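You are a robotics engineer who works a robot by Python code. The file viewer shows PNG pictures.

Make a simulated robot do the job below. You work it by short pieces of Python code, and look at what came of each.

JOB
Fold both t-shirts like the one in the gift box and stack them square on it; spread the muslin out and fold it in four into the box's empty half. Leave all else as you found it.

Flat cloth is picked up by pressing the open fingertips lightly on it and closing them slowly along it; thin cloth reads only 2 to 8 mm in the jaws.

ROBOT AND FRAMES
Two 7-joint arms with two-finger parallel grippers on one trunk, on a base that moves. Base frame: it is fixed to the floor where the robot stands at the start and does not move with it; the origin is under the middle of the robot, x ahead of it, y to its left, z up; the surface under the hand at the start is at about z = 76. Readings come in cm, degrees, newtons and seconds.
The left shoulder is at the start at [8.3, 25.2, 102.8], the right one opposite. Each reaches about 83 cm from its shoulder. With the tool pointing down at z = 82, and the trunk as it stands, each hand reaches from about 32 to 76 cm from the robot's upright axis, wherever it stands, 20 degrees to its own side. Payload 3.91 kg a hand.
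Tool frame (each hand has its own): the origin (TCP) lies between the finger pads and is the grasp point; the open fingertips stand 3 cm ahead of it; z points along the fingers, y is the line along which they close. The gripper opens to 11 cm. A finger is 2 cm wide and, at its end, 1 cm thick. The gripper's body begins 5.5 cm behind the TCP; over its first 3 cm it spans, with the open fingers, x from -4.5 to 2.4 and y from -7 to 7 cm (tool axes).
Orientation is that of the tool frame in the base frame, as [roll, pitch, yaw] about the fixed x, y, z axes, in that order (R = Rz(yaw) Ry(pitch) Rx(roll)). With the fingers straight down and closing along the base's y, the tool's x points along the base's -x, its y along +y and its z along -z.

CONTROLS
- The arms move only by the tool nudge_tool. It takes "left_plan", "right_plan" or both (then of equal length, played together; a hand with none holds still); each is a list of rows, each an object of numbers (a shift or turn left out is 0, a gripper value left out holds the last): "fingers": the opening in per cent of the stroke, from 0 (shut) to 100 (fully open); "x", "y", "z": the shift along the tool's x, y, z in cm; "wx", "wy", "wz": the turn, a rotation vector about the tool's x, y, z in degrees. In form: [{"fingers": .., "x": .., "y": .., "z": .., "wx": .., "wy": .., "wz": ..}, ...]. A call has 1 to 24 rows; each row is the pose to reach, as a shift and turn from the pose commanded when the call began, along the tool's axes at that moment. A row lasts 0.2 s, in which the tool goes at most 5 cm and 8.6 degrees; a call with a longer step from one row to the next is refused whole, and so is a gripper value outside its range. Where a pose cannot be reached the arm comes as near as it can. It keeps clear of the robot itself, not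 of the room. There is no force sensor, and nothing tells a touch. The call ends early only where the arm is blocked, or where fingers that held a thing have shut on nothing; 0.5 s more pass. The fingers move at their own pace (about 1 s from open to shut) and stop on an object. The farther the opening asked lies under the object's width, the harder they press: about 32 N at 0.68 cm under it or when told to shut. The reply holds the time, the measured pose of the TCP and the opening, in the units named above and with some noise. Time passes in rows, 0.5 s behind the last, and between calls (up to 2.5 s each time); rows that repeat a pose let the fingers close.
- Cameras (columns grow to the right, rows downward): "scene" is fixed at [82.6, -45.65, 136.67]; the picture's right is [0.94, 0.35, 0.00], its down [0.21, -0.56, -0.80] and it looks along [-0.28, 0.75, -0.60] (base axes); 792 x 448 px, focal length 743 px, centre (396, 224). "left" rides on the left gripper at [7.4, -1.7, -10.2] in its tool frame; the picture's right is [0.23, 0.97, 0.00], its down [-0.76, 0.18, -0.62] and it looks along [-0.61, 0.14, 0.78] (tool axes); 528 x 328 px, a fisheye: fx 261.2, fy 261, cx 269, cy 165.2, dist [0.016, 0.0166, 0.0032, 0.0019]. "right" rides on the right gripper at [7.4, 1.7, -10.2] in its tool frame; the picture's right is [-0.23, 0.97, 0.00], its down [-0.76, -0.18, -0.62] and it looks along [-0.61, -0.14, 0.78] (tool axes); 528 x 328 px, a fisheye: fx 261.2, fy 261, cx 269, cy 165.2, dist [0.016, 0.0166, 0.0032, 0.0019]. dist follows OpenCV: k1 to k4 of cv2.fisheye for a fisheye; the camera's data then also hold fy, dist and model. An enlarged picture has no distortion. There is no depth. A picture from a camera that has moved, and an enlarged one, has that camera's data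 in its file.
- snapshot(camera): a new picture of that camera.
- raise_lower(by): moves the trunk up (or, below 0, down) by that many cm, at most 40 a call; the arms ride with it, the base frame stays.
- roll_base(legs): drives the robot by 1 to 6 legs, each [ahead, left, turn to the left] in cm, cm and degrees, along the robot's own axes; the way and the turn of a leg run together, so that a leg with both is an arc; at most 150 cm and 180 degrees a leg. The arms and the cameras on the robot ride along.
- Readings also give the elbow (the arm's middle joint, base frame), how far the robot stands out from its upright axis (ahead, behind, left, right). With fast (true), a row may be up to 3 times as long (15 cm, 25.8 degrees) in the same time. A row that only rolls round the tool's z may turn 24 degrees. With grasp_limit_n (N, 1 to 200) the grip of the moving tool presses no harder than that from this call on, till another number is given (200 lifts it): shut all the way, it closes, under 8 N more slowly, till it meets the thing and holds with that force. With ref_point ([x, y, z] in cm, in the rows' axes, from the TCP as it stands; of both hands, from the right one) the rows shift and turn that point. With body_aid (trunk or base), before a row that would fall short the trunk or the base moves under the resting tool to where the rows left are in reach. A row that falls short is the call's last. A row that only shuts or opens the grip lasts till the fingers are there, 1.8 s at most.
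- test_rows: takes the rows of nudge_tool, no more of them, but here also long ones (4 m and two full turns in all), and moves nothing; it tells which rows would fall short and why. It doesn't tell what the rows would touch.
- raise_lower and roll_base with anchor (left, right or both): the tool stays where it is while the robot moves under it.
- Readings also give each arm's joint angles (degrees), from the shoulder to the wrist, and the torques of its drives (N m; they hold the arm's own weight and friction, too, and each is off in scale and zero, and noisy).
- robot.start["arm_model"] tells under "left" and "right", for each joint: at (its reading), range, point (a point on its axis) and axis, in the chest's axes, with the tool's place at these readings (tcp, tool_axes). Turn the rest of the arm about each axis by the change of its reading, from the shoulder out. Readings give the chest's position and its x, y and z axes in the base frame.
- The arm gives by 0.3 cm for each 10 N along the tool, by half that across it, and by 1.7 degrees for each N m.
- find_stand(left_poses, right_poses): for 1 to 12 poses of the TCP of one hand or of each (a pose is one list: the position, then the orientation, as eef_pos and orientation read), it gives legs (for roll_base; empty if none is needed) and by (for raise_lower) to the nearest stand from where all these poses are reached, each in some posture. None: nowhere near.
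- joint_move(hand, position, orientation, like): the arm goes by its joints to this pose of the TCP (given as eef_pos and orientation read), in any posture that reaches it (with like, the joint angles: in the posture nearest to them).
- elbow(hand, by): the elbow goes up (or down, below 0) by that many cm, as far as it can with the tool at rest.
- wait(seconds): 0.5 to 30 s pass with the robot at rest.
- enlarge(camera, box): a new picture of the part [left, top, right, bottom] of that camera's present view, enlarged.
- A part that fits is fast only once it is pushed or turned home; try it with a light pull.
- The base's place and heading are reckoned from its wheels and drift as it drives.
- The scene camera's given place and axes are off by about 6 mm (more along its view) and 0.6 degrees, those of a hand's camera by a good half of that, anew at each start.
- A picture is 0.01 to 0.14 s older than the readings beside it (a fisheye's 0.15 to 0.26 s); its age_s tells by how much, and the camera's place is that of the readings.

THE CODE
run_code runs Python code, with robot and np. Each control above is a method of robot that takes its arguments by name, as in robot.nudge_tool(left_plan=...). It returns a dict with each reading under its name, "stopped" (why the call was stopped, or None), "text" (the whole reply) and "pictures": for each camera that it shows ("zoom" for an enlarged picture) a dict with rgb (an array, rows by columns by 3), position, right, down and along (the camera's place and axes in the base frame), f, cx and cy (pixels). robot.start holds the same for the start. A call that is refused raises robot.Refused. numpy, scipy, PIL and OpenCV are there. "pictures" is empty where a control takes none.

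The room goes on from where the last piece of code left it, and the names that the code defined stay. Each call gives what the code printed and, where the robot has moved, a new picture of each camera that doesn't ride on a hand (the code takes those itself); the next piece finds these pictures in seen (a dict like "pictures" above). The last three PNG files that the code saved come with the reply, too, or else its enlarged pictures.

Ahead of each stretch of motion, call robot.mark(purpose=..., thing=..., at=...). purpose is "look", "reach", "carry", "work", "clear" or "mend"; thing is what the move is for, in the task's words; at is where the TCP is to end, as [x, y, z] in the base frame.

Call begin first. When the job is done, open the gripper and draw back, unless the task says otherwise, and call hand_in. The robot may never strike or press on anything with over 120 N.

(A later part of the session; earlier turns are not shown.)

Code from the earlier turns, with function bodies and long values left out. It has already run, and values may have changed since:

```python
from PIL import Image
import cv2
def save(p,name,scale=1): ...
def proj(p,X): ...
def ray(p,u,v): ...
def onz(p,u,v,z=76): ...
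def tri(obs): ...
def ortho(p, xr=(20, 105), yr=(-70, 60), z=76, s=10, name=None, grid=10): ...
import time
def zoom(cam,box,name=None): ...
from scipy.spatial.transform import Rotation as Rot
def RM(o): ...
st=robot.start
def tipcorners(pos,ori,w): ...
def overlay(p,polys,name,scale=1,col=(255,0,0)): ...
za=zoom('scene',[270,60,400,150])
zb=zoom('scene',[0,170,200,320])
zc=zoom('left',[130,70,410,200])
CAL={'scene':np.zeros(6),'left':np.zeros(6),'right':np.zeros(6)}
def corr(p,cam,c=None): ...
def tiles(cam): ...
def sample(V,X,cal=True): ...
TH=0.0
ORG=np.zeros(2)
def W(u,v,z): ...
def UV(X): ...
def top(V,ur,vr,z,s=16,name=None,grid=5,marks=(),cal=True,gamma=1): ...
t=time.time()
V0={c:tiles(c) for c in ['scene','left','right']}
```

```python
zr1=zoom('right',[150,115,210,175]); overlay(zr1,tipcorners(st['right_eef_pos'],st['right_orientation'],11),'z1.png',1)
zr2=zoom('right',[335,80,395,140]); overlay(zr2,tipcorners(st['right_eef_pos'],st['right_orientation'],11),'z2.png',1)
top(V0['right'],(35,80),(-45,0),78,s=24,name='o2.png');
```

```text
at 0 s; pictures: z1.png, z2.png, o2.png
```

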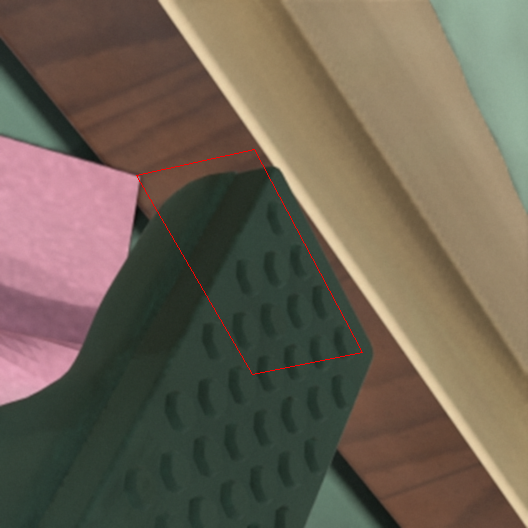

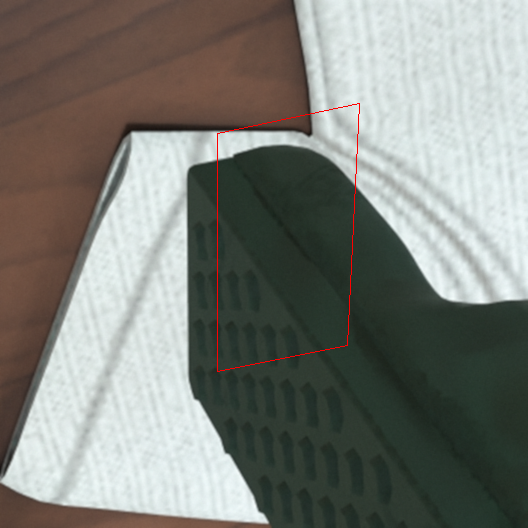

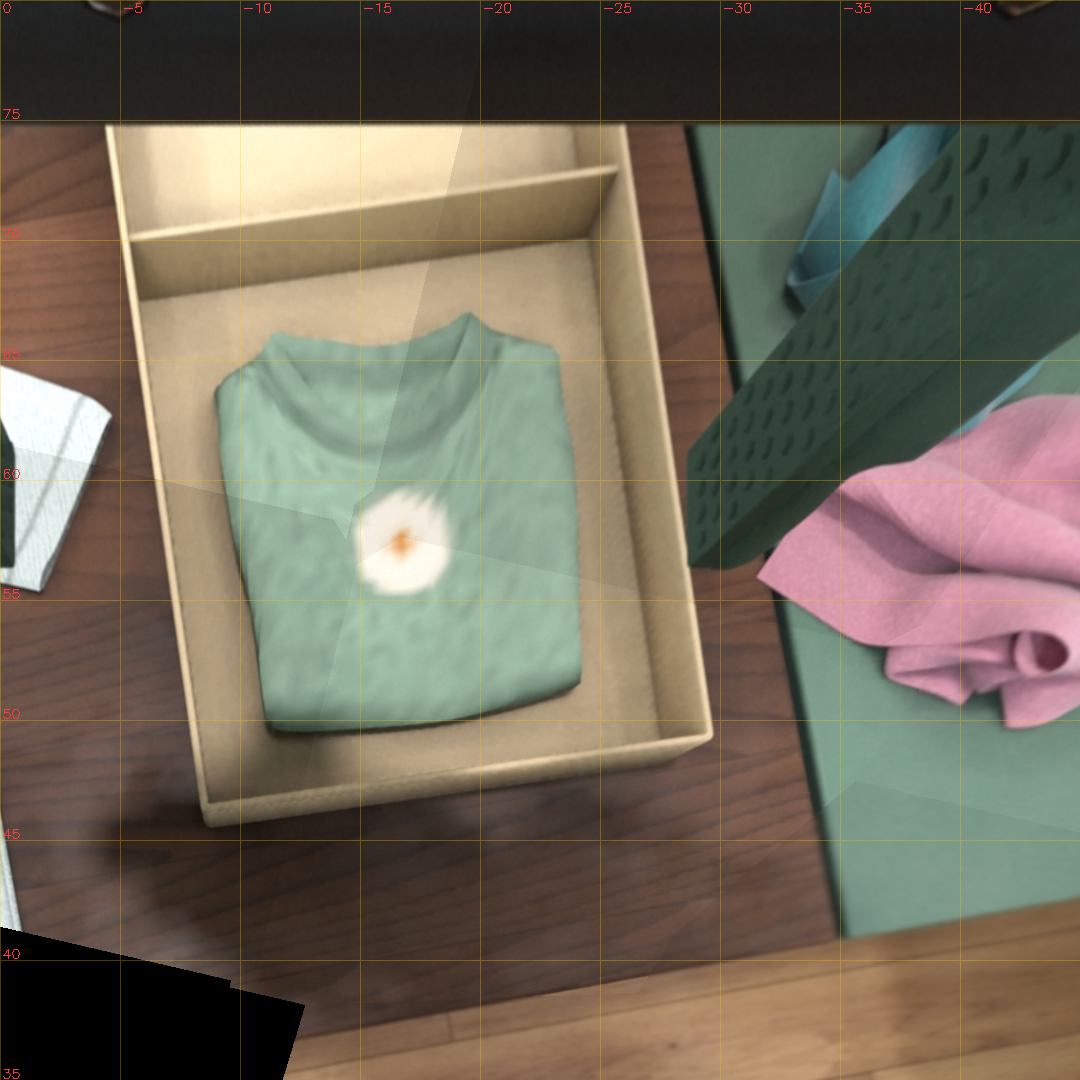

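```python
from scipy.optimize import least_squares
def o2px(cam,c,r):
    X=np.array([85-r/20,50-c/20,76.5]); return proj(V0[cam]['base'],X)
F=[ # (flat?, obs)
(1,{'scene':(467,1091),'left':(485,1037)}),
(1,{'scene':(1007,982),'left':(1001,946)}),
(1,{'scene':(396,678),'left':(413,645),'right':(443,656)}),
(1,{'scene':(935,575),'left':(938,551),'right':(956,563)}),
(0,{'scene':(519,345),'right':(562,340)}),
(0,{'scene':(703,309),'right':(733,308)}),
(1,{'scene':(209,604),'left':(238,564),'right':(267,579)}),
(0,{'scene':(1003,597),'left':(1018,567),'right':(1027,579)}),
(1,{'left':(1081,412),'right':(1089,426)}),
(1,{'scene':(392,445),'left':(418,410),'right':(445,427)}),
(0,{'scene':(272,340),'right':(330,336)}),
(0,{'scene':(88,294),'right':(157,258)}),
(0,{'scene':(1113,855),'right':(1170,765)}),
(0,{'scene':(1050,343),'right':(1103,272)}),
]
obsF=[(fl,[(c,V0[c]['base'],o2px(c,*p)) for c,p in o.items()]) for fl,o in F]
def tp(h,x,y): return np.array(st[h+'_eef_pos'])+RM(st[h+'_orientation'])@np.array([x,y,3])
hw=0.9
obsT=[('scene',za,(448,186),'left',hw,5.5),('scene',za,(511,196),'left',-hw,5.5),
      ('scene',zb,(421,110),'right',hw,5.5),('scene',zb,(481,124),'right',-hw,5.5),
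      ('left',zc,(99.5,205.5),'left',hw,-5.5),('left',zc,(99.5,251.5),'left',-hw,-5.5),('left',zc,(410,272),'left',hw,5.5),('left',zc,(389,311),'left',-hw,5.5),
      ('right',zr1,(276,166),'right',hw,-5.5),('right',zr1,(373,353),'right',-hw,-5.5),('right',zr2,(188,168),'right',hw,5.5),('right',zr2,(189,385),'right',-hw,5.5)]
X0=[tri([(p,*uv) for c,p,uv in o])[0] for fl,o in obsF]
def unpack(x): return {'scene':x[0:6],'left':x[6:12],'right':x[12:18]},{'left':x[18:21],'right':x[21:24]},x[24],x[25],x[26:].reshape(-1,3)
def rayres(p,uv,X):
    d=ray(p,*uv);e=X-p['position']; return np.cross(d,e)
def res(x):
    C,D,zt,dw,Xs=unpack(x);r=[]
    def cp(p,c):
        q=corr(p,c,C[c])
        if c!='scene': q['position']=q['position']+D[c]
        return q
    for (fl,o),X in zip(obsF,Xs):
        for c,p,uv in o: r+=list(rayres(cp(p,c),uv,X)/0.15)
        if fl: r.append((X[2]-zt)/0.2)
    for c,p,uv,h,a,b in obsT:
        r+=list(rayres(cp(p,c),uv,tp(h,a,b-np.sign(b)*dw)+D[h])/0.1)
    r+=list(C['scene']/np.array([.4,.4,.8,.45,.45,.45]))
    for h in('left','right'): r+=list(C[h]/np.array([.25,.25,.35,.35,.35,.35]))+list(D[h]/0.2)
    r.append((zt-76.4)/0.6); r.append(dw/0.2)
    return np.array(r)
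s=least_squares(res,np.r_[np.zeros(24),76.4,0,np.ravel(X0)])
C,D,zt,dw,Xs=unpack(s.x)
np.set_printoptions(precision=2,suppress=True,linewidth=150)
print(C,D,zt,dw,s.cost);print(Xs)
cov=np.linalg.inv(s.jac.T@s.jac);print(np.sqrt(np.diag(cov))[:26])
```

```text
{'scene': array([ 0.06,  0.37,  0.68, -0.38,  0.5 ,  0.09]), 'left': array([ 0.11, -0.03, -0.33,  0.32,  0.17, -0.13]), 'right': array([-0.05, -0.08, -0.4 , -0.12,  0.28,  0.13])} {'left': array([-0.09, -0.1 , -0.18]), 'right': array([0.07, 0.12, 0.29])} 76.30618392536121 0.03304311430708056 9.931208120473576
[[32.51 25.6  76.35]
 [37.28 -0.61 76.22]
 [52.43 29.32 76.2 ]
 [57.23  2.85 76.22]
 [68.77 23.31 76.11]
 [70.45 14.46 76.  ]
 [56.3  38.15 76.38]
 [56.26 -0.82 76.52]
 [64.07 -4.02 76.38]
 [64.06 29.12 76.38]
 [69.11 35.53 76.01]
 [71.75 42.25 77.58]
 [45.99 -8.36 80.07]
 [69.39 -5.09 79.33]]
[0.3  0.28 0.49 0.19 0.2  0.23 0.09 0.09 0.16 0.27 0.26 0.21 0.08 0.09 0.18 0.27 0.22 0.19 0.16 0.19 0.16 0.15 0.17 0.15 0.22 0.06]
at 0 s; pictures: none, as the robot has not moved
```

```python
CAL.update(C); TH=10.3
print(UV(Xs))
rs=[robot.snapshot(camera='left') for i in range(8)]
print(rs[0].keys())
for k in ['left_eef_pos','left_orientation','right_eef_pos','right_orientation','left_joint torques','left_grip_width']:
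    if k in rs[0]:
        a=np.array([r[k] for r in rs]);print(k,a.mean(0),a.std(0))
print([m for m in dir(robot) if not m.startswith('_')])
top(V0['scene'],(30,100),(-25,40),76.3,s=16,name='o0.png');
top(V0['right'],(35,80),(-50,-5),77.8,s=24,name='o2.png');
top(V0['right'],(35,80),(-50,-5),80.2,s=24,name='o1.png');
```

```text
[[ 36.56  19.37  76.35]
 [ 36.57  -7.27  76.22]
 [ 56.83  19.47  76.2 ]
 [ 56.82  -7.43  76.22]
 [ 71.83  10.64  76.11]
 [ 71.9    1.63  76.  ]
 [ 62.22  27.47  76.38]
 [ 55.2  -10.86  76.52]
 [ 62.32 -15.41  76.38]
 [ 68.23  17.2   76.38]
 [ 74.35  22.6   76.01]
 [ 78.15  28.74  77.58]
 [ 43.75 -16.45  80.07]
 [ 67.36 -17.41  79.33]]
dict_keys(['stopped', 'text', 'taken', 'pictures'])
['Refused', 'start']
at 0 s; pictures: o0.png, o2.png, o1.png
```

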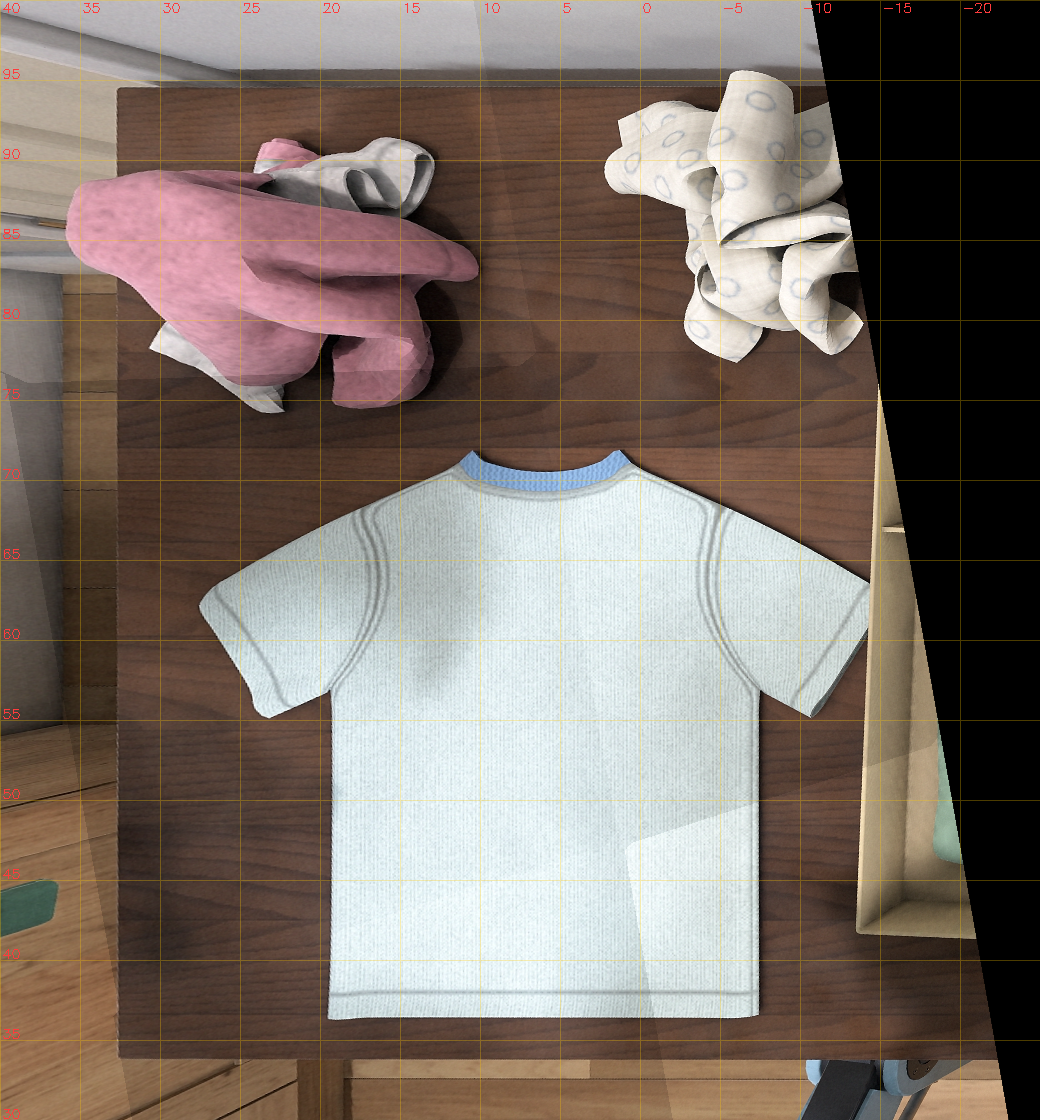

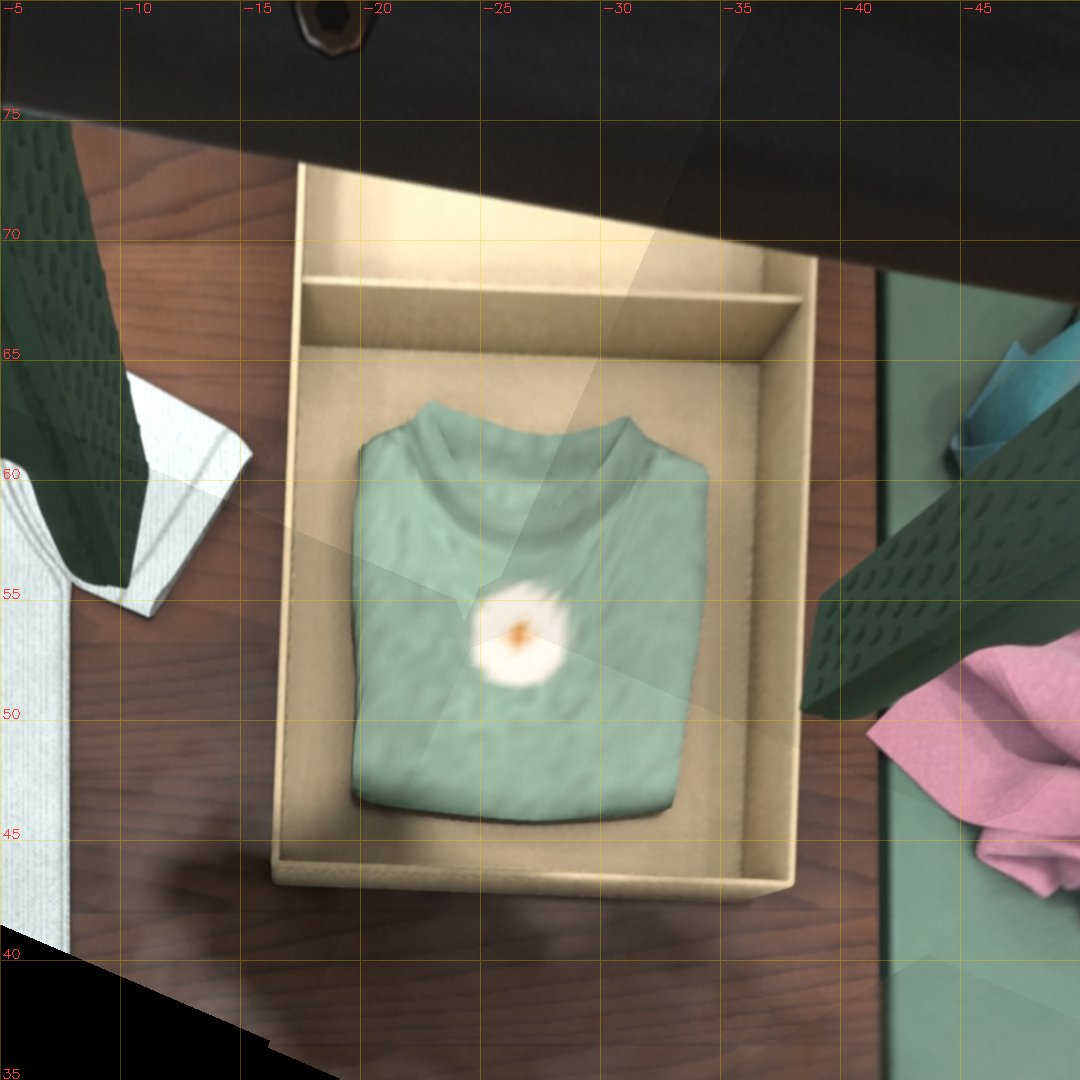

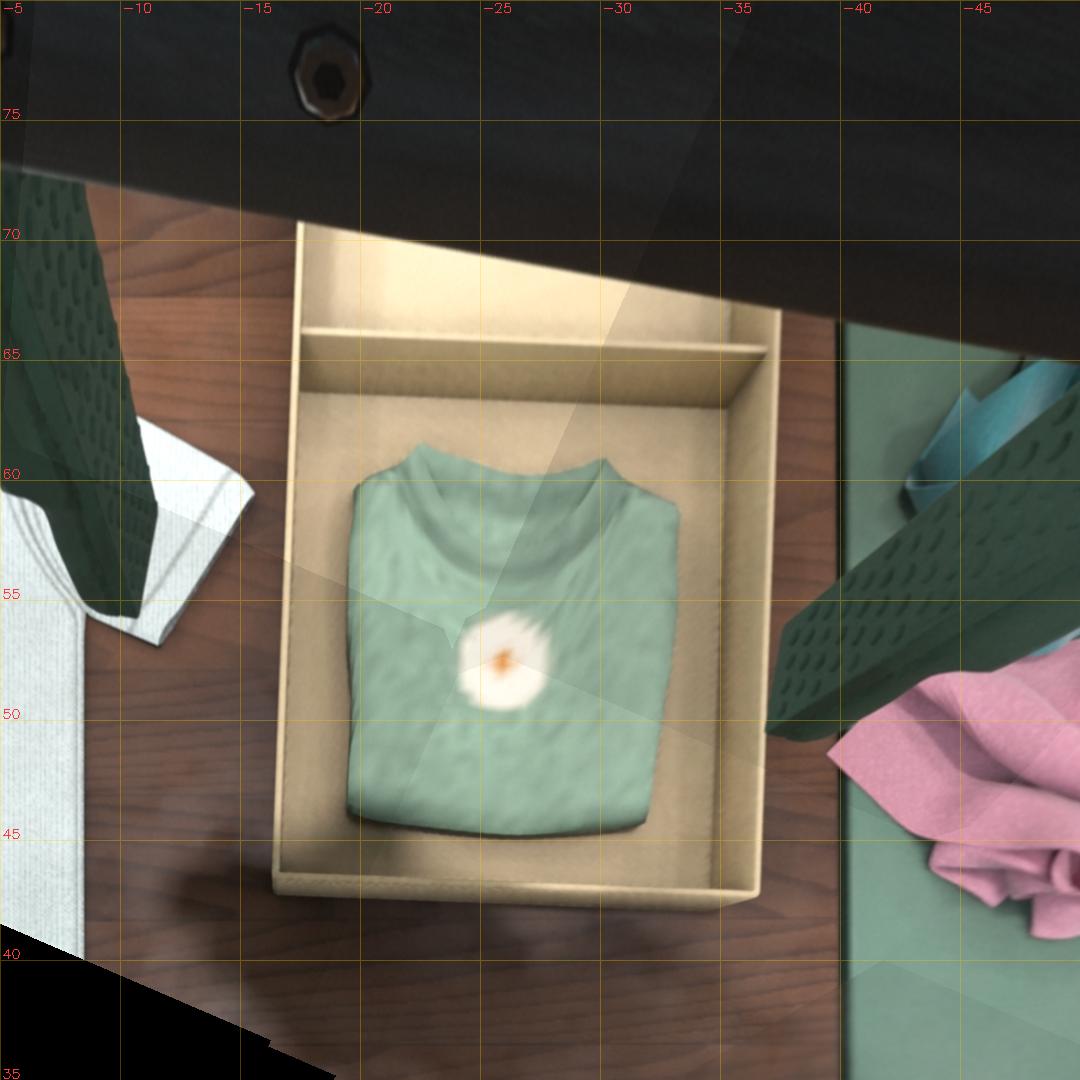

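```python
from scipy.interpolate import PchipInterpolator
R0=np.diag([-1.,1,-1])
def Rz(a): return Rot.from_euler('z',a,degrees=True).as_matrix()
# pose vector: u,v,z of the point between the fingertips; yaw; lean towards +u, +v (deg); opening (cm)
def toT(q):
    R=Rz(TH)@Rot.from_rotvec(np.radians([-q[5],q[4],0])).as_matrix()@Rz(q[3])@R0
    return W(q[0],q[1],q[2])-3*R[:,2],R
def fromT(pos,R,w=0,yaw_near=0):
    tip=UV(np.array(pos)+3*R[:,2]); Rl=Rz(-TH)@R; up=-Rl[:,2]
    ax=np.cross([0,0,1],up); a=np.arctan2(np.linalg.norm(ax),up[2]); rv=ax/max(np.linalg.norm(ax),1e-9)*a
    M=Rot.from_rotvec(rv).as_matrix().T@Rl@R0; yaw=np.degrees(np.arctan2(M[1,0],M[0,0]))
    yaw=(yaw-yaw_near+180)%360-180+yaw_near
    return np.r_[tip,yaw,np.degrees(rv[1]),-np.degrees(rv[0]),w]
H=('left','right')
last=dict(st)
def meas(h,r=None):
    r=r or last
    return fromT(r[h+'_eef_pos'],RM(r[h+'_orientation']),r[h+'_grip_width'],cmd[h][3] if h in cmd else 0)
cmd={}
for h in H: cmd[h]=meas(h); cmd[h][6]=11
def curve(h,keys,q0=None):
    q0=cmd[h] if q0 is None else q0
    ts=[0]+[k[0] for k in keys]; Q=[np.array(q0,float)]
    for k in keys:
        Q.append(np.array([Q[-1][i] if x is None else x for i,x in enumerate(k[1])],float))
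    Q=np.array(Q)
    # eased ends
    f=PchipInterpolator(np.r_[-1,ts,ts[-1]+1],np.vstack([Q[:1],Q,Q[-1:]]),axis=0)
    return f(np.arange(1,ts[-1]+1))
def rows(h,Q,q0=None):
    p0,Rr=toT(cmd[h] if q0 is None else q0); out=[]
    for q in Q:
        p,R=toT(q); d=Rr.T@(p-p0); w=np.degrees(Rot.from_matrix(Rr.T@R).as_rotvec())
        out.append(dict(x=float(d[0]),y=float(d[1]),z=float(d[2]),wx=float(w[0]),wy=float(w[1]),wz=float(w[2]),fingers=float(np.clip(q[6]/11*100,0,100))))
    return out
def steps(h,Q):
    Ts=[toT(cmd[h])]+[toT(q) for q in Q]
    return max(np.linalg.norm(a[0]-b[0]) for a,b in zip(Ts,Ts[1:])),max(np.degrees(Rot.from_matrix(a[1].T@b[1]).magnitude()) for a,b in zip(Ts,Ts[1:]))
def test(L=None,R=None):
    kw={}
    if L is not None: kw['left_plan']=rows('left',L)
    if R is not None: kw['right_plan']=rows('right',R)
    r=robot.test_rows(**kw); print(r['text']); return r
LOG=[]
def show():
    for h in H:
        m=meas(h); print(h,'at',m,'err',(m-cmd[h])[:6]); print('    q',last[h+'_joint angles'],'tau',last[h+'_joint torques'],'elbow',UV(last[h+'_elbow']))
    print('t',last['time_s'],'chest',last['chest position'],'base',last['robot x, y, heading'])
def go(L=None,R=None,quiet=False,**kw):
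    global last
    P={h:(curve(h,k) if isinstance(k,list) else k) for h,k in zip(H,(L,R)) if k is not None}
    n=max(len(v) for v in P.values())
    for h in P:
        P[h]=np.vstack([P[h]]+[P[h][-1:]]*(n-len(P[h])))
        s=steps(h,P[h])
        if not kw.get('fast'): assert s[0]<=5 and s[1]<=24,(h,s)
    for i in range(0,n,24):
        r=robot.nudge_tool(**{h+'_plan':rows(h,P[h][i:i+24]) for h in P},**kw)
        last=r; LOG.append(r)
        for h in P: cmd[h]=P[h][i:i+24][-1].copy()
        if r['stopped']:
            print('STOPPED',r['stopped']); print(r['text'])
            for h in P:
                w=cmd[h][6]; cmd[h]=meas(h); cmd[h][6]=w
            show(); raise RuntimeError('stopped')
    if not quiet: show()
    return r
def mark(purpose,thing,q): robot.mark(purpose=purpose,thing=thing,at=[round(float(x),1) for x in toT(np.r_[q,np.zeros(7)][:7])[0]])
print(cmd)
L=np.array([[61,25,80,0,0,0,4.5],[61,25,76,0,0,0,4.5],[61,14,88,0,0,-10,0],[61,2,78,0,0,-40,0],[61,-12.5,80,0,0,0,4.5],[61,-12.5,76,0,0,0,4.5],[61,0,88,0,0,10,0],[61,11,78,0,0,40,0]])
R=np.array([[39.5,18,80,0,0,0,4.5],[39.5,18,76,0,0,0,4.5],[39.5,13,82,0,0,-10,0],[39.5,8,78,0,0,-40,0],[39.5,-6,80,0,0,0,4.5],[39.5,-6,76,0,0,0,4.5],[39.5,0,82,0,0,10,0],[39.5,4,78,0,0,40,0]])
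r=test(L,R); print(r.keys())
print(robot.find_stand(left_poses=[list(toT(q)[0])+list(Rot.from_matrix(toT(q)[1]).as_euler('xyz',degrees=True)) for q in np.array([[82,22,78,0,0,0,0],[88,15,78,0,0,0,0]])],right_poses=[list(toT(q)[0])+list(Rot.from_matrix(toT(q)[1]).as_euler('xyz',degrees=True)) for q in np.array([[82,-10,78,0,0,0,0],[86,-28,78,0,0,0,0]])])['text'])
```

```text
{'left': array([ 51.31,  22.25,  89.37, -10.4 ,  -0.28,   0.15,  11.  ]), 'right': array([ 43.98, -19.79,  99.67, -10.2 ,   0.53,   0.11,  11.  ])}
left hand would fall short: row 4, 5, 6, 7 (row 4: joint 2 at its end (1 is at the shoulder); short by 15.4 cm and 27.0 degrees; another posture of the arm reaches the last pose; with body_aid the robot looks for a place from which the rows are in reach)
right hand would fall short: row 1, 2, 3, 8 (row 1: the arm would meet the robot's body; short by 10.6 cm and 2.0 degrees; no clear posture reaches the last pose from here; it does with the base 0.0 cm ahead and 10.0 to the left and the trunk moved by 15.0; it does with the tool turned by [30.0, 5.0, 0.0] degrees about the base axes; with body_aid the robot looks for a place from which the rows are in reach)
dict_keys(['stopped', 'text', 'left hand would fall short', 'right hand would fall short', 'pictures'])
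legs: [[30.0, 0.0, 0.0], [0.0, 0.0, 15.0]]
by: 10.0
at 0 s; pictures: scene
```

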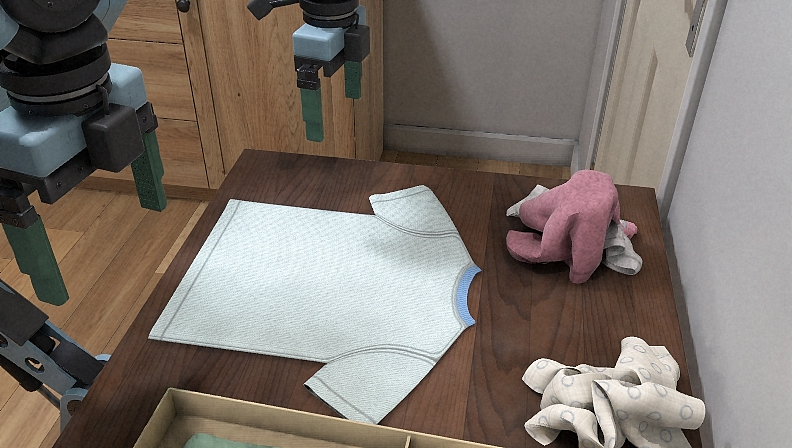

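```python
AM=st['arm_model']
def rotm(a,t):
    K=np.array([[0,-a[2],a[1]],[a[2],0,-a[0]],[-a[1],a[0],0]]); return np.eye(3)+np.sin(t)*K+(1-np.cos(t))*K@K
ARM={h:dict(at=np.array(AM[h]['at']),rng=np.array(AM[h]['range']),P=np.array(AM[h]['point']),A=np.array([np.array(a)/np.linalg.norm(a) for a in AM[h]['axis']]),tcp=np.array(AM[h]['tcp']),R=np.array(AM[h]['tool_axes']).T) for h in H}
def fk(h,q):
    m=ARM[h];R=np.eye(3);t=np.zeros(3);Ps=[];As=[]
    for i in range(7):
        Ps.append(R@m['P'][i]+t);As.append(R@m['A'][i])
        Ri=rotm(m['A'][i],np.radians(q[i]-m['at'][i])); t=t+R@(m['P'][i]-Ri@m['P'][i]); R=R@Ri
    return R@m['tcp']+t,R@m['R'],np.array(Ps),np.array(As)
def chest(r=None):
    r=r or last; return np.array(r['chest position']),np.array(r['chest axes']).T
for h in H:
    cp,cR=chest(); p,R_,Ps,As=fk(h,last[h+'_joint angles']); print(cR@p+cp,last[h+'_eef_pos']); print(Ps@cR.T+cp)
    print('zero',fk(h,np.zeros(7))[2],fk(h,np.zeros(7))[3],fk(h,np.zeros(7))[1])
def ik(h,p,R,q0,ch=None,it=60,center=0.0):
    cp,cR=ch or chest(); pt=cR.T@(p-cp); Rt=cR.T@R; q=np.array(q0,float); lo,hi=ARM[h]['rng'].T
    for k in range(it):
        a,B,Ps,As=fk(h,q)
        e=np.r_[pt-a,20*Rot.from_matrix(Rt@B.T).as_rotvec()]
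        J=np.vstack([np.cross(As,a-Ps).T,20*As.T])
        g=np.zeros(7)
        if center: g=center*(np.maximum(0,30-(q-lo))-np.maximum(0,30-(hi-q)))*np.pi/180
        free=np.ones(7,bool)
        for _ in range(3):
            Jf=J*free; Ji=Jf.T@np.linalg.inv(Jf@Jf.T+1.0*np.eye(6)); dq=Ji@e+(np.eye(7)-Ji@Jf)@(g*free)
            bad=((q<=lo+1e-6)&(dq<0))|((q>=hi-1e-6)&(dq>0))
            if not bad.any(): break
            free&=~bad
        dq=np.degrees(dq); dq*=min(1,15/max(np.abs(dq).max(),1e-9)); q=np.clip(q+dq,lo,hi)
        if np.linalg.norm(e)<0.02 and np.abs(dq).max()<0.1: break
    return q,np.linalg.norm(e),min((q-lo).min(),(hi-q).min()),Ps@cR.T+cp
for i,t in enumerate(V0['left']['tiles']): print(t['rgb'].shape)
zz=zoom('left',[130,0,400,40],'z1.png'); zz=zoom('right',[130,0,400,40],'z2.png'); zoom('scene',[0,280,200,448],'z3.png');
```

```text
[46.52 31.07 92.35] [46.49, 31.07, 92.37]
[[  8.26  18.19 102.74]
 [  8.26  25.19 102.74]
 [ 12.05  33.31 107.16]
 [ 23.62  51.05 117.3 ]
 [ 32.4   45.83 116.17]
 [ 46.42  31.1  111.35]
 [ 46.44  31.09 105.85]]
zero [[  2.    18.2    0.  ]
 [  2.    25.2    0.  ]
 [  2.    25.2   -9.98]
 [  4.99  25.2  -33.27]
 [  1.98  25.2  -43.1 ]
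 [  1.98  25.21 -64.  ]
 [  1.98  25.19 -69.5 ]] [[ 0. -1.  0.]
 [ 1.  0. -0.]
 [-0. -0.  1.]
 [ 0. -1.  0.]
 [ 0.  0.  1.]
 [ 0. -1.  0.]
 [ 0. -0.  1.]] [[-1. -0. -0.]
 [-0.  1.  0.]
 [ 0. -0. -1.]]
[ 46.85 -11.6  102.64] [46.84, -11.6, 102.67]
[[  8.26 -18.21 102.74]
 [  8.26 -25.21 102.74]
 [ 16.   -30.29 106.48]
 [ 35.43 -39.57 115.87]
 [ 40.87 -31.27 118.55]
 [ 47.01 -11.55 121.64]
 [ 46.96 -11.56 116.13]]
zero [[  2.   -18.2    0.  ]
 [  2.   -25.2    0.  ]
 [  2.   -25.2   -9.98]
 [  5.   -25.2  -33.28]
 [  2.   -25.2  -43.12]
 [  1.99 -25.2  -64.  ]
 [  1.99 -25.19 -69.51]] [[ 0. -1.  0.]
 [-1.  0.  0.]
 [ 0.  0. -1.]
 [ 0. -1. -0.]
 [ 0.  0. -1.]
 [ 0. -1. -0.]
 [ 0. -0. -1.]] [[-1. -0.  0.]
 [-0.  1. -0.]
 [-0. -0. -1.]]
(528, 528, 3)
(528, 528, 3)
(528, 528, 3)
(528, 528, 3)
(528, 528, 3)
(528, 528, 3)
(528, 528, 3)
(528, 528, 3)
at 0 s; pictures: z1.png, z2.png, z3.png
```

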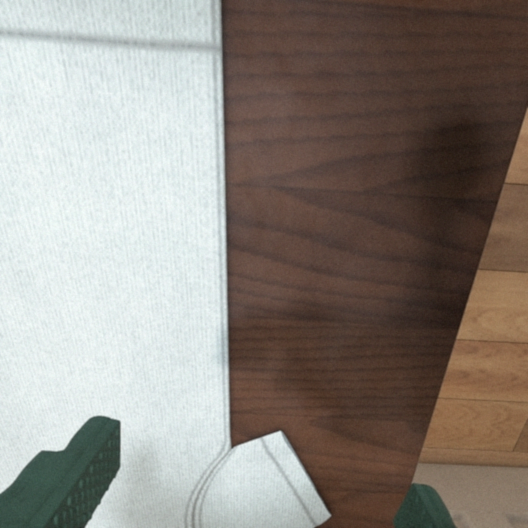

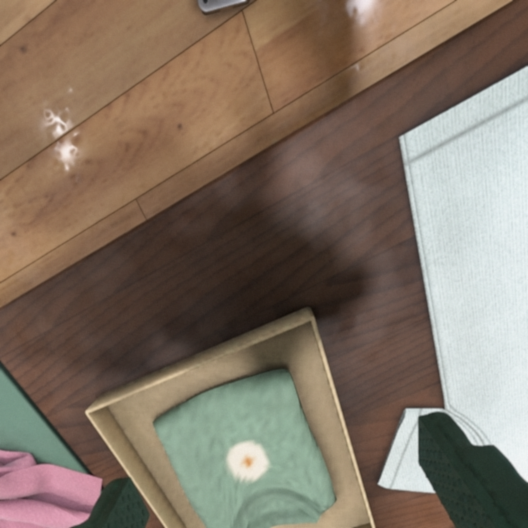

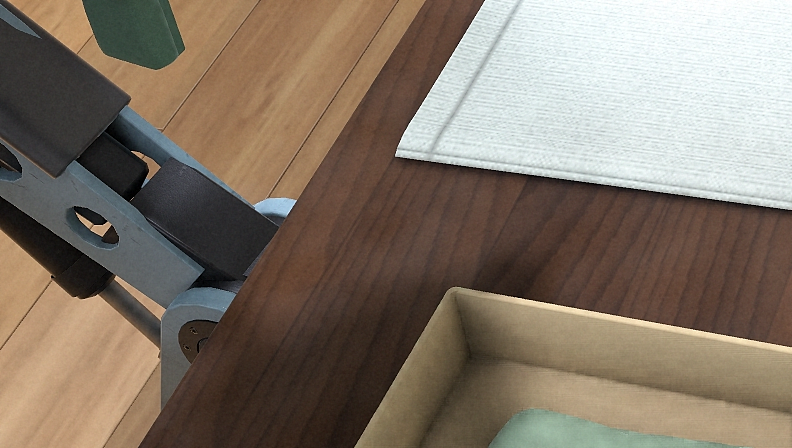

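```python
zz1=zoom('left',[0,0,250,10],'z1.png'); zz2=zoom('right',[300,0,528,10],'z2.png'); zz3=zoom('right',[0,0,200,328],'z3.png')
def ori(R): return list(Rot.from_matrix(R).as_euler('xyz',degrees=True))
def PL(Q): return [list(toT(q)[0])+ori(toT(q)[1]) for q in np.array(Q,float)]
for nm,l,r_ in [('left fold, L far',L[:4],R[:4]),('left fold, R far',R[:4],L[:4]),('right fold, L far',L[4:],R[4:]),('right fold, R far',R[4:],L[4:]),('both L far',L,R),('both R far',R,L),('L far then R far',np.vstack([L[:4],R[4:]]),np.vstack([R[:4],L[4:]])),('R far then L far',np.vstack([R[:4],L[4:]]),np.vstack([L[:4],R[4:]]))]:
    print(nm,robot.find_stand(left_poses=PL(l),right_poses=PL(r_))['text'].replace('\n',' '))
```

```text
left fold, L far legs: [[45.0, 67.5, 0.0], [0.0, 0.0, -90.0]] by: -10.0
left fold, R far legs: [[15.0, 0.0, 0.0], [0.0, 0.0, 30.0]] by: 10.0
right fold, L far legs: [[45.0, 67.5, 0.0], [0.0, 0.0, -90.0]] by: -10.0
right fold, R far legs: [[7.5, 0.0, 0.0], [0.0, 0.0, 30.0]] by: 0.0
both L far legs: [[45.0, 67.5, 0.0], [0.0, 0.0, -90.0]] by: -10.0
both R far legs: None by: None
L far then R far legs: None by: None
R far then L far legs: None by: None
at 0 s; pictures: scene, z1.png, z2.png, z3.png
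```

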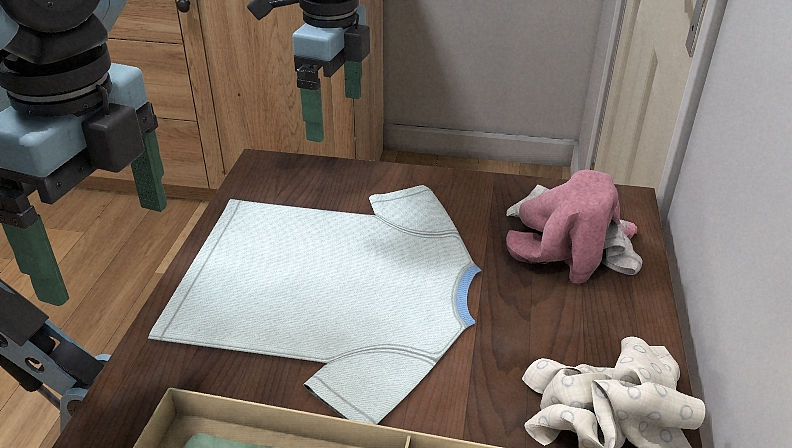

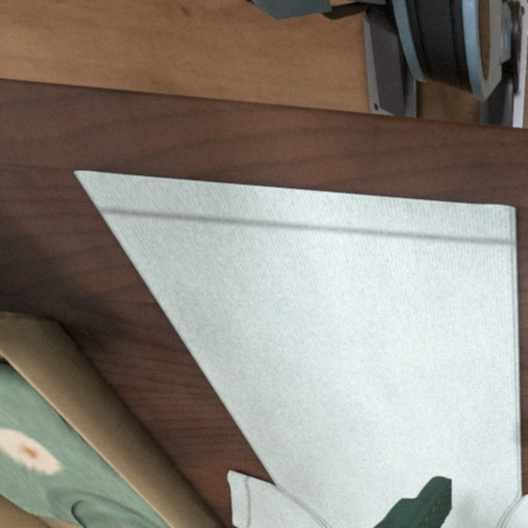

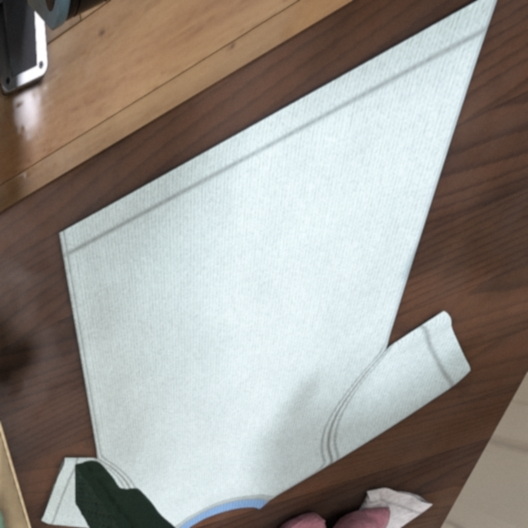

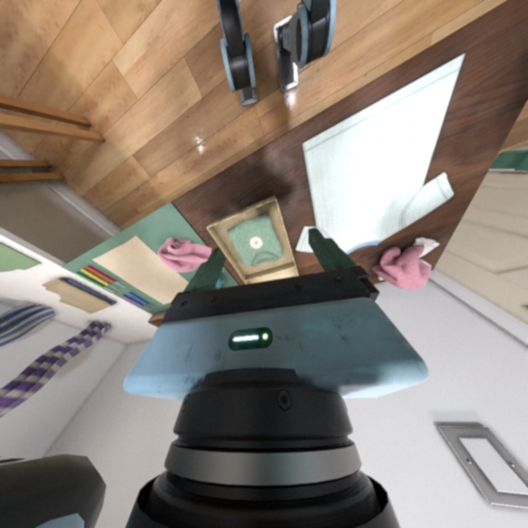

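```python
def emu(q,stand):
    # pose q as seen from a stand (u,v,heading in the table frame, dz), mapped on the present stand
    p,R=toT(q); bx,by,bh=last['robot x, y, heading']; o=W(stand[0],stand[1],0)
    M=Rz(bh)@Rz(-(stand[2]+TH)); return M@(p-o)+np.array([bx,by,-stand[3]]),M@R
def rowsT(h,Ts):
    p0,Rr=toT(cmd[h]); out=[]
    for p,R in Ts:
        d=Rr.T@(p-p0); w=np.degrees(Rot.from_matrix(Rr.T@R).as_rotvec())
        out.append(dict(x=float(d[0]),y=float(d[1]),z=float(d[2]),wx=float(w[0]),wy=float(w[1]),wz=float(w[2])))
    return out
def etest(L,R,stand):
    kw={}
    if L is not None: kw['left_plan']=rowsT('left',[emu(q,stand) for q in np.array(L,float)])
    if R is not None: kw['right_plan']=rowsT('right',[emu(q,stand) for q in np.array(R,float)])
    return robot.test_rows(**kw)
Sl=np.array([[61,25.5,80,0,0,0,4.5],[61,25.5,76,0,0,0,4.5],[61,14,86,0,0,-20,0],[61,2.6,78,0,0,-50,0],[61,-1,84,0,0,-40,0],[61,-13,80,0,0,0,4.5],[61,-13,76,0,0,0,4.5],[61,-1,86,0,0,20,0],[61,9.5,78,0,0,50,0]])
He=np.array([[39,18.6,80,0,0,0,4.5],[39,18.6,76,0,0,0,4.5],[39,13,80,0,0,-20,0],[39,9.5,78,0,0,-50,0],[39,6,84,0,0,-40,0],[39,-6.5,80,0,0,0,4.5],[39,-6.5,76,0,0,0,4.5],[39,-1,80,0,0,20,0],[39,2.6,78,0,0,50,0]])
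import re
def brief(r):
    return ' | '.join(re.sub(r'; (another|no clear|with body|it does).*','',l) for l in r['text'].split('\n'))
for s_ in [(5,6,0,0),(10,6,0,10),(8,20,-30,0),(8,20,-30,10),(12,25,-40,10),(8,-10,30,0),(8,-10,30,10),(12,-15,40,10)]:
    t=time.time()
    r=etest(Sl,He,s_) if s_[2]<=0 else etest(He,Sl,s_)
    print(s_,brief(r),round(time.time()-t,1))
```

```text
(5, 6, 0, 0) left hand would fall short: row 3, 4, 5, 6, 7, 8, 9 (row 3: joint 2 at its end (1 is at the shoulder); short by 13.5 cm and 17.0 degrees | right hand would fall short: row 9 (row 9: the arm would meet the robot's body; short by 0.7 cm and 4.0 degrees; the last pose is in reach with the trunk moved by 5.0 cm 0.5
(10, 6, 0, 10) left hand would fall short: row 3, 4, 5, 6, 7, 8, 9 (row 3: joint 1, 2 at its end (1 is at the shoulder); short by 11.6 cm and 15.0 degrees 0.4
(8, 20, -30, 0) left hand would fall short: row 4, 5, 6, 7, 8 (row 4: joint 2, 6 at its end (1 is at the shoulder); short by 15.2 cm and 30.0 degrees | right hand would fall short: row 9 (row 9: the arm would meet the robot's body; short by 1.4 cm and 7.0 degrees 0.5
(8, 20, -30, 10) left hand would fall short: row 4, 5, 6, 7, 8 (row 4: joint 1, 2 at its end (1 is at the shoulder); short by 15.3 cm and 30.0 degrees | right hand would fall short: row 9 (row 9: the arm would meet the robot's body; short by 1.3 cm and 7.0 degrees 0.6
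(12, 25, -40, 10) left hand would fall short: row 4, 5, 6, 7, 8 (row 4: joint 1, 2 at its end (1 is at the shoulder); short by 12.7 cm and 25.0 degrees | right hand would fall short: row 9 (row 9: the arm would meet the robot's body; short by 0.6 cm and 3.0 degrees; the last pose is in reach with the trunk moved by 15.0 cm 0.5
(8, -10, 30, 0) left hand would fall short: row 1, 2, 3, 4, 5, 6, 7, 8, 9 (row 1: joint 2 at its end (1 is at the shoulder); short by 1.3 cm and 2.0 degrees | right hand would fall short: row 9 (row 9: the arm would meet the robot's body; short by 1.5 cm and 3.0 degrees 0.6
(8, -10, 30, 10) left hand would fall short: row 1, 2, 3, 4, 5, 6, 7, 8, 9 (row 1: joint 1, 2 at its end (1 is at the shoulder); short by 2.0 cm and 2.0 degrees | right hand would fall short: row 2, 9 (row 2: the arm would meet the robot's body; short by 4.0 cm and 0.0 degrees 0.7
(12, -15, 40, 10) left hand would fall short: row 1, 2, 3, 4, 5, 6, 7, 8, 9 (row 1: joint 1, 2 at its end (1 is at the shoulder); short by 3.2 cm and 4.0 degrees | right hand would fall short: row 9 (row 9: joint 6 at its end (1 is at the shoulder); short by 0.6 cm and 1.0 degrees; the last pose is in reach with the trunk moved by -15.0 cm 0.7
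at 0 s; pictures: scene
```

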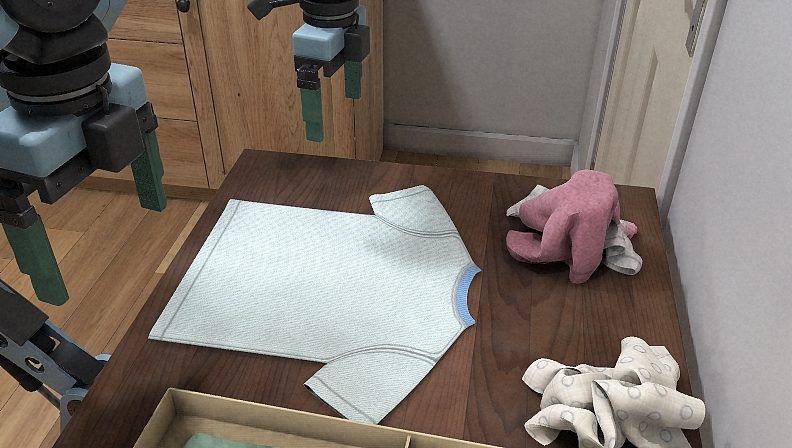

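```python
Mi=np.diag([1.,-1,1])
def etest1(h,Q,stand):
    Ts=[emu(q,stand) for q in np.array(Q,float)]
    if h=='left':
        bx,by,bh=last['robot x, y, heading']; o=np.array([bx,by,0]); M=Rz(bh)@Mi@Rz(-bh)
        Ts=[(M@(p-o)+o,M@R@Mi) for p,R in Ts]
    r=robot.test_rows(right_plan=rowsT('right',Ts))
    m=re.search(r'short by ([\d.]+) cm and ([\d.]+)',r['text'])
    if not m: return 'ok'
    return ('B' if 'body' in r['text'].split('short by')[0] else 'J' if 'joint' in r['text'].split('short by')[0] else 'X')+re.search(r'row (\d+)',r['text']).group(1)
Sl[3,5]=-45;Sl[8,5]=45;He[3,5]=-45;He[8,5]=45
t=time.time()
for dz in (0,10):
  for bh in (-25,0,25):
    for bu in (5,13):
        print('dz',dz,'h',bh,'u',bu)
        for bv in ((-15,-5,5) if bh>0 else (10,20,30) if bh<0 else (-5,5,15)):
            s_=(bu,bv,bh,dz); far,near=('left','right') if bh<=0 else ('right','left')
            print('    v',bv,'Lfold',etest1(far,Sl[:4],s_),etest1(near,He[:4],s_),' Rfold',etest1(far,Sl[5:],s_),etest1(near,He[5:],s_))
print(time.time()-t)
```

```text
dz 0 h -25 u 5
    v 10 Lfold ok B1  Rfold ok B4
    v 20 Lfold B4 ok  Rfold B1 ok
    v 30 Lfold B4 ok  Rfold B1 ok
dz 0 h -25 u 13
    v 10 Lfold ok B1  Rfold ok B4
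    v 20 Lfold B4 ok  Rfold ok ok
    v 30 Lfold B4 ok  Rfold B1 ok
dz 0 h 0 u 5
    v -5 Lfold ok B1  Rfold ok B4
    v 5 Lfold B4 ok  Rfold B1 ok
    v 15 Lfold B4 ok  Rfold B1 ok
dz 0 h 0 u 13
    v -5 Lfold ok B1  Rfold ok B4
    v 5 Lfold B4 J4  Rfold B1 J1
    v 15 Lfold B4 J3  Rfold B1 J1
dz 0 h 25 u 5
    v -15 Lfold B1 ok  Rfold B4 ok
    v -5 Lfold ok B4  Rfold ok ok
    v 5 Lfold ok B4  Rfold ok B1
dz 0 h 25 u 13
    v -15 Lfold B1 ok  Rfold B4 ok
    v -5 Lfold ok B4  Rfold ok B1
    v 5 Lfold ok B4  Rfold ok B1
dz 10 h -25 u 5
    v 10 Lfold ok B1  Rfold ok B4
    v 20 Lfold B4 ok  Rfold B1 ok
    v 30 Lfold B4 ok  Rfold B1 ok
dz 10 h -25 u 13
    v 10 Lfold ok B1  Rfold ok B4
    v 20 Lfold B4 ok  Rfold ok ok
    v 30 Lfold B4 ok  Rfold B1 ok
dz 10 h 0 u 5
    v -5 Lfold ok B1  Rfold ok B4
    v 5 Lfold B4 ok  Rfold B1 ok
    v 15 Lfold B4 ok  Rfold B1 ok
dz 10 h 0 u 13
    v -5 Lfold ok B1  Rfold ok B4
    v 5 Lfold B4 ok  Rfold B1 J1
    v 15 Lfold B4 ok  Rfold B1 J1
dz 10 h 25 u 5
    v -15 Lfold B1 ok  Rfold B4 ok
    v -5 Lfold B2 B4  Rfold X4 ok
    v 5 Lfold ok B4  Rfold ok B1
dz 10 h 25 u 13
    v -15 Lfold B1 ok  Rfold B4 ok
    v -5 Lfold ok B4  Rfold ok ok
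    v 5 Lfold ok B4  Rfold ok B1
17.675812005996704
at 0 s; pictures: scene
```

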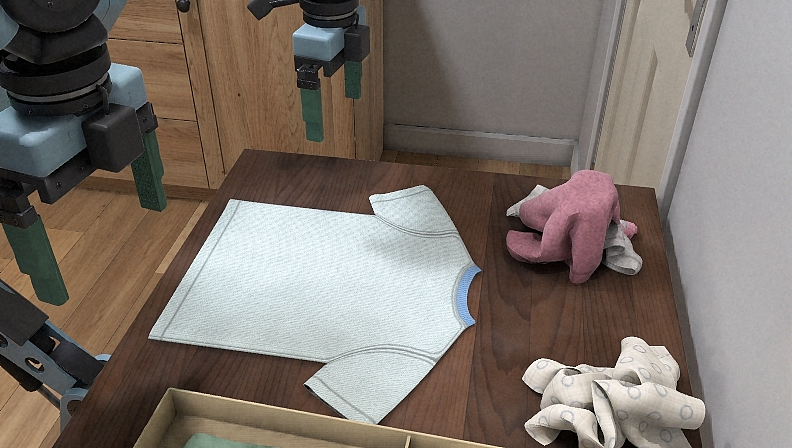

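```python
def wrist_test(x,y,z,lean=0):
    bx,by,bh=last['robot x, y, heading']
    R=Rot.from_rotvec([-np.radians(lean),0,0]).as_matrix()@R0
    Ts=[(np.array([x+bx,yy,z])+19*R[:,2],R) for yy in (min(y,-10),y)]
    r=robot.test_rows(right_plan=rowsT('right',Ts))
    return not re.search(r'short by',r['text']),r['text']
for z in (115,98,90,83):
    out=[]
    for x in (22,28,34,40,46,52,58,64,69):
        lo,hi=-24,36
        if not wrist_test(x,lo,z)[0]: out.append((x,None)); continue
        for k in range(6):
            m=(lo+hi)/2
            if wrist_test(x,m,z,20)[0]: lo=m
            else: hi=m
        out.append((x,round(lo)))
    print('wrist z',z,out)
```

```text
wrist z 115 [(22, None), (28, None), (34, 14), (40, 14), (46, 13), (52, 11), (58, 7), (64, 1), (69, -9)]
wrist z 98 [(22, None), (28, None), (34, 17), (40, 17), (46, 16), (52, 14), (58, 11), (64, 4), (69, -5)]
wrist z 90 [(22, None), (28, None), (34, 18), (40, 18), (46, 16), (52, 14), (58, 10), (64, 2), (69, -9)]
wrist z 83 [(22, None), (28, 18), (34, 18), (40, 17), (46, 15), (52, 13), (58, 8), (64, -1), (69, -19)]
at 0 s; pictures: scene
```

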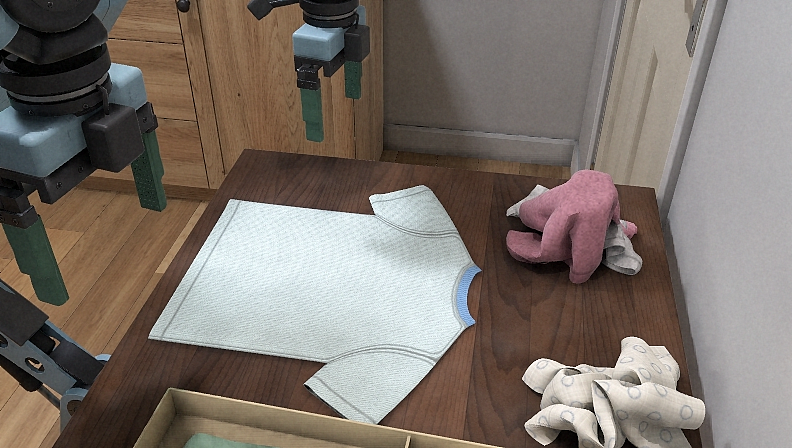

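```python
Sl[3,5]=-35;Sl[8,5]=35;Sl[2,5]=-15;Sl[7,5]=15
for dz in (0,10):
  for bh in (-15,-25,-35,-45):
    for bu in (7,11,15):
        o=[]
        for bv in (10,14,18,22,26,30):
            s_=(bu,bv,bh,dz)
            a=[etest1('left',Sl[:4],s_),etest1('right',He[:4],s_),etest1('left',Sl[5:],s_),etest1('right',He[5:],s_)]
            o.append(f'{bv}:'+''.join('.' if x=='ok' else x[0] for x in a))
        print('dz',dz,'h',bh,'u',bu,' '.join(o))
```

```text
dz 0 h -15 u 7 10:.B.B 14:..B. 18:B.B. 22:B.B. 26:B.B. 30:B.B.
dz 0 h -15 u 11 10:.B.B 14:..B. 18:B.B. 22:B.B. 26:B.B. 30:B.B.
dz 0 h -15 u 15 10:.B.J 14:.B.J 18:BBBJ 22:BJBJ 26:BJBJ 30:BJBJ
dz 0 h -25 u 7 10:.B.B 14:.B.B 18:...B 22:..B. 26:B.B. 30:B.B.
dz 0 h -25 u 11 10:.B.B 14:.B.B 18:...B 22:..B. 26:B.B. 30:B.B.
dz 0 h -25 u 15 10:.B.B 14:.B.B 18:.B.B 22:.BB. 26:B.B. 30:B.B.
dz 0 h -35 u 7 10:.B.B 14:.B.B 18:.B.B 22:.B.B 26:..B. 30:X.X.
dz 0 h -35 u 11 10:.B.B 14:.B.B 18:.B.B 22:...B 26:.... 30:..B.
dz 0 h -35 u 15 10:JB.B 14:JB.B 18:.B.B 22:.B.B 26:.... 30:..B.
dz 0 h -45 u 7 10:.B.B 14:.B.B 18:.B.B 22:.B.B 26:.B.B 30:...B
dz 0 h -45 u 11 10:JB.B 14:.B.B 18:.B.B 22:.B.B 26:.B.B 30:....
dz 0 h -45 u 15 10:JBJB 14:JBJB 18:JBJB 22:JB.B 26:.B.B 30:....
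dz 10 h -15 u 7 10:...B 14:B.B. 18:B.B. 22:B.B. 26:B.B. 30:B.B.
dz 10 h -15 u 11 10:...B 14:..B. 18:B.B. 22:B.B. 26:B.B. 30:B.B.
dz 10 h -15 u 15 10:.B.B 14:.... 18:B.BJ 22:B.BJ 26:B.B. 30:B.B.
dz 10 h -25 u 7 10:.B.B 14:.B.B 18:.... 22:X.B. 26:B.B. 30:B.B.
dz 10 h -25 u 11 10:.B.B 14:.B.B 18:.... 22:..B. 26:B.B. 30:B.B.
dz 10 h -25 u 15 10:.B.B 14:.B.B 18:.... 22:..B. 26:B.B. 30:B.B.
dz 10 h -35 u 7 10:.B.B 14:.B.B 18:.B.B 22:...B 26:..B. 30:X.B.
dz 10 h -35 u 11 10:.B.B 14:.B.B 18:.B.B 22:...B 26:.... 30:X.B.
dz 10 h -35 u 15 10:.B.B 14:.B.B 18:.B.B 22:.... 26:.... 30:..B.
dz 10 h -45 u 7 10:.B.B 14:.B.B 18:.B.B 22:.B.B 26:.B.B 30:..X.
dz 10 h -45 u 11 10:.B.B 14:.B.B 18:.B.B 22:.B.B 26:...B 30:....
dz 10 h -45 u 15 10:JB.B 14:JB.B 18:JB.B 22:.B.B 26:...B 30:....
at 0 s; pictures: scene
```

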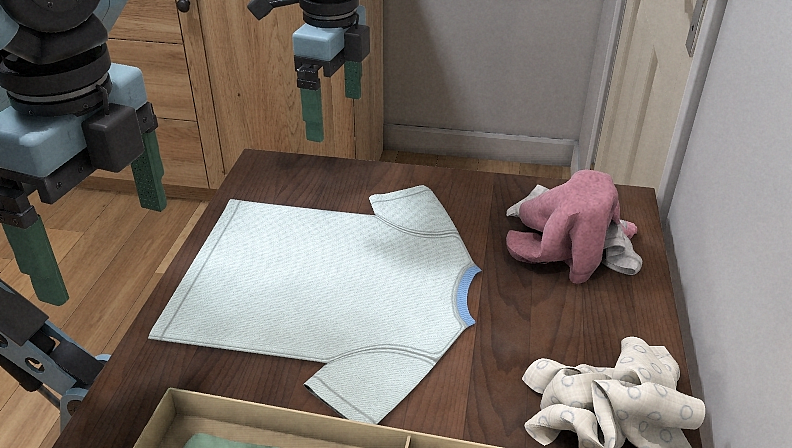

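```python
def sync():
    for h in H:
        w=cmd[h][6]; cmd[h]=meas(h); cmd[h][6]=w
mark('reach','white t-shirt',[61,25.5,80,0,0,0,4.5])
last=robot.raise_lower(by=10); print(last['text']); sync()
```

```text
time_s: 1.8
left_eef_pos: [46.5, 31.05, 102.25]
left_orientation: [-180.0, 0.2, 179.9]
left_grip_width: 10.99
left_joint angles: [-7.8, 132.9, 33.9, 111.2, 119.2, -69.8, 41.1]
left_joint torques: [13.94, 6.16, 6.01, -2.74, 0.31, -0.35, 0.01]
left_elbow: [22.61, 48.4, 130.39]
right_eef_pos: [46.91, -11.63, 112.56]
right_orientation: [-179.8, -0.6, -179.9]
right_grip_width: 10.99
right_joint angles: [126.2, 26.4, -67.4, 97.5, -77.6, 115.1, -104.6]
right_joint torques: [18.69, -0.31, 7.75, -1.71, 0.07, 0.01, 0.06]
right_elbow: [37.2, -37.5, 118.1]
trunk travel left (down, up): [-38.8, 12.6]
robot x, y, heading: [0.33, 0.12, -0.2]
stands out: [52.0, 30.0, 57.0, 45.0]
chest position: [4.89, -0.02, 113.39]
chest axes: [[0.8841, 0.0, -0.4674], [0.0, 1.0, 0.0001], [0.4674, -0.0001, 0.8841]]
at 2 s; pictures: scene
```

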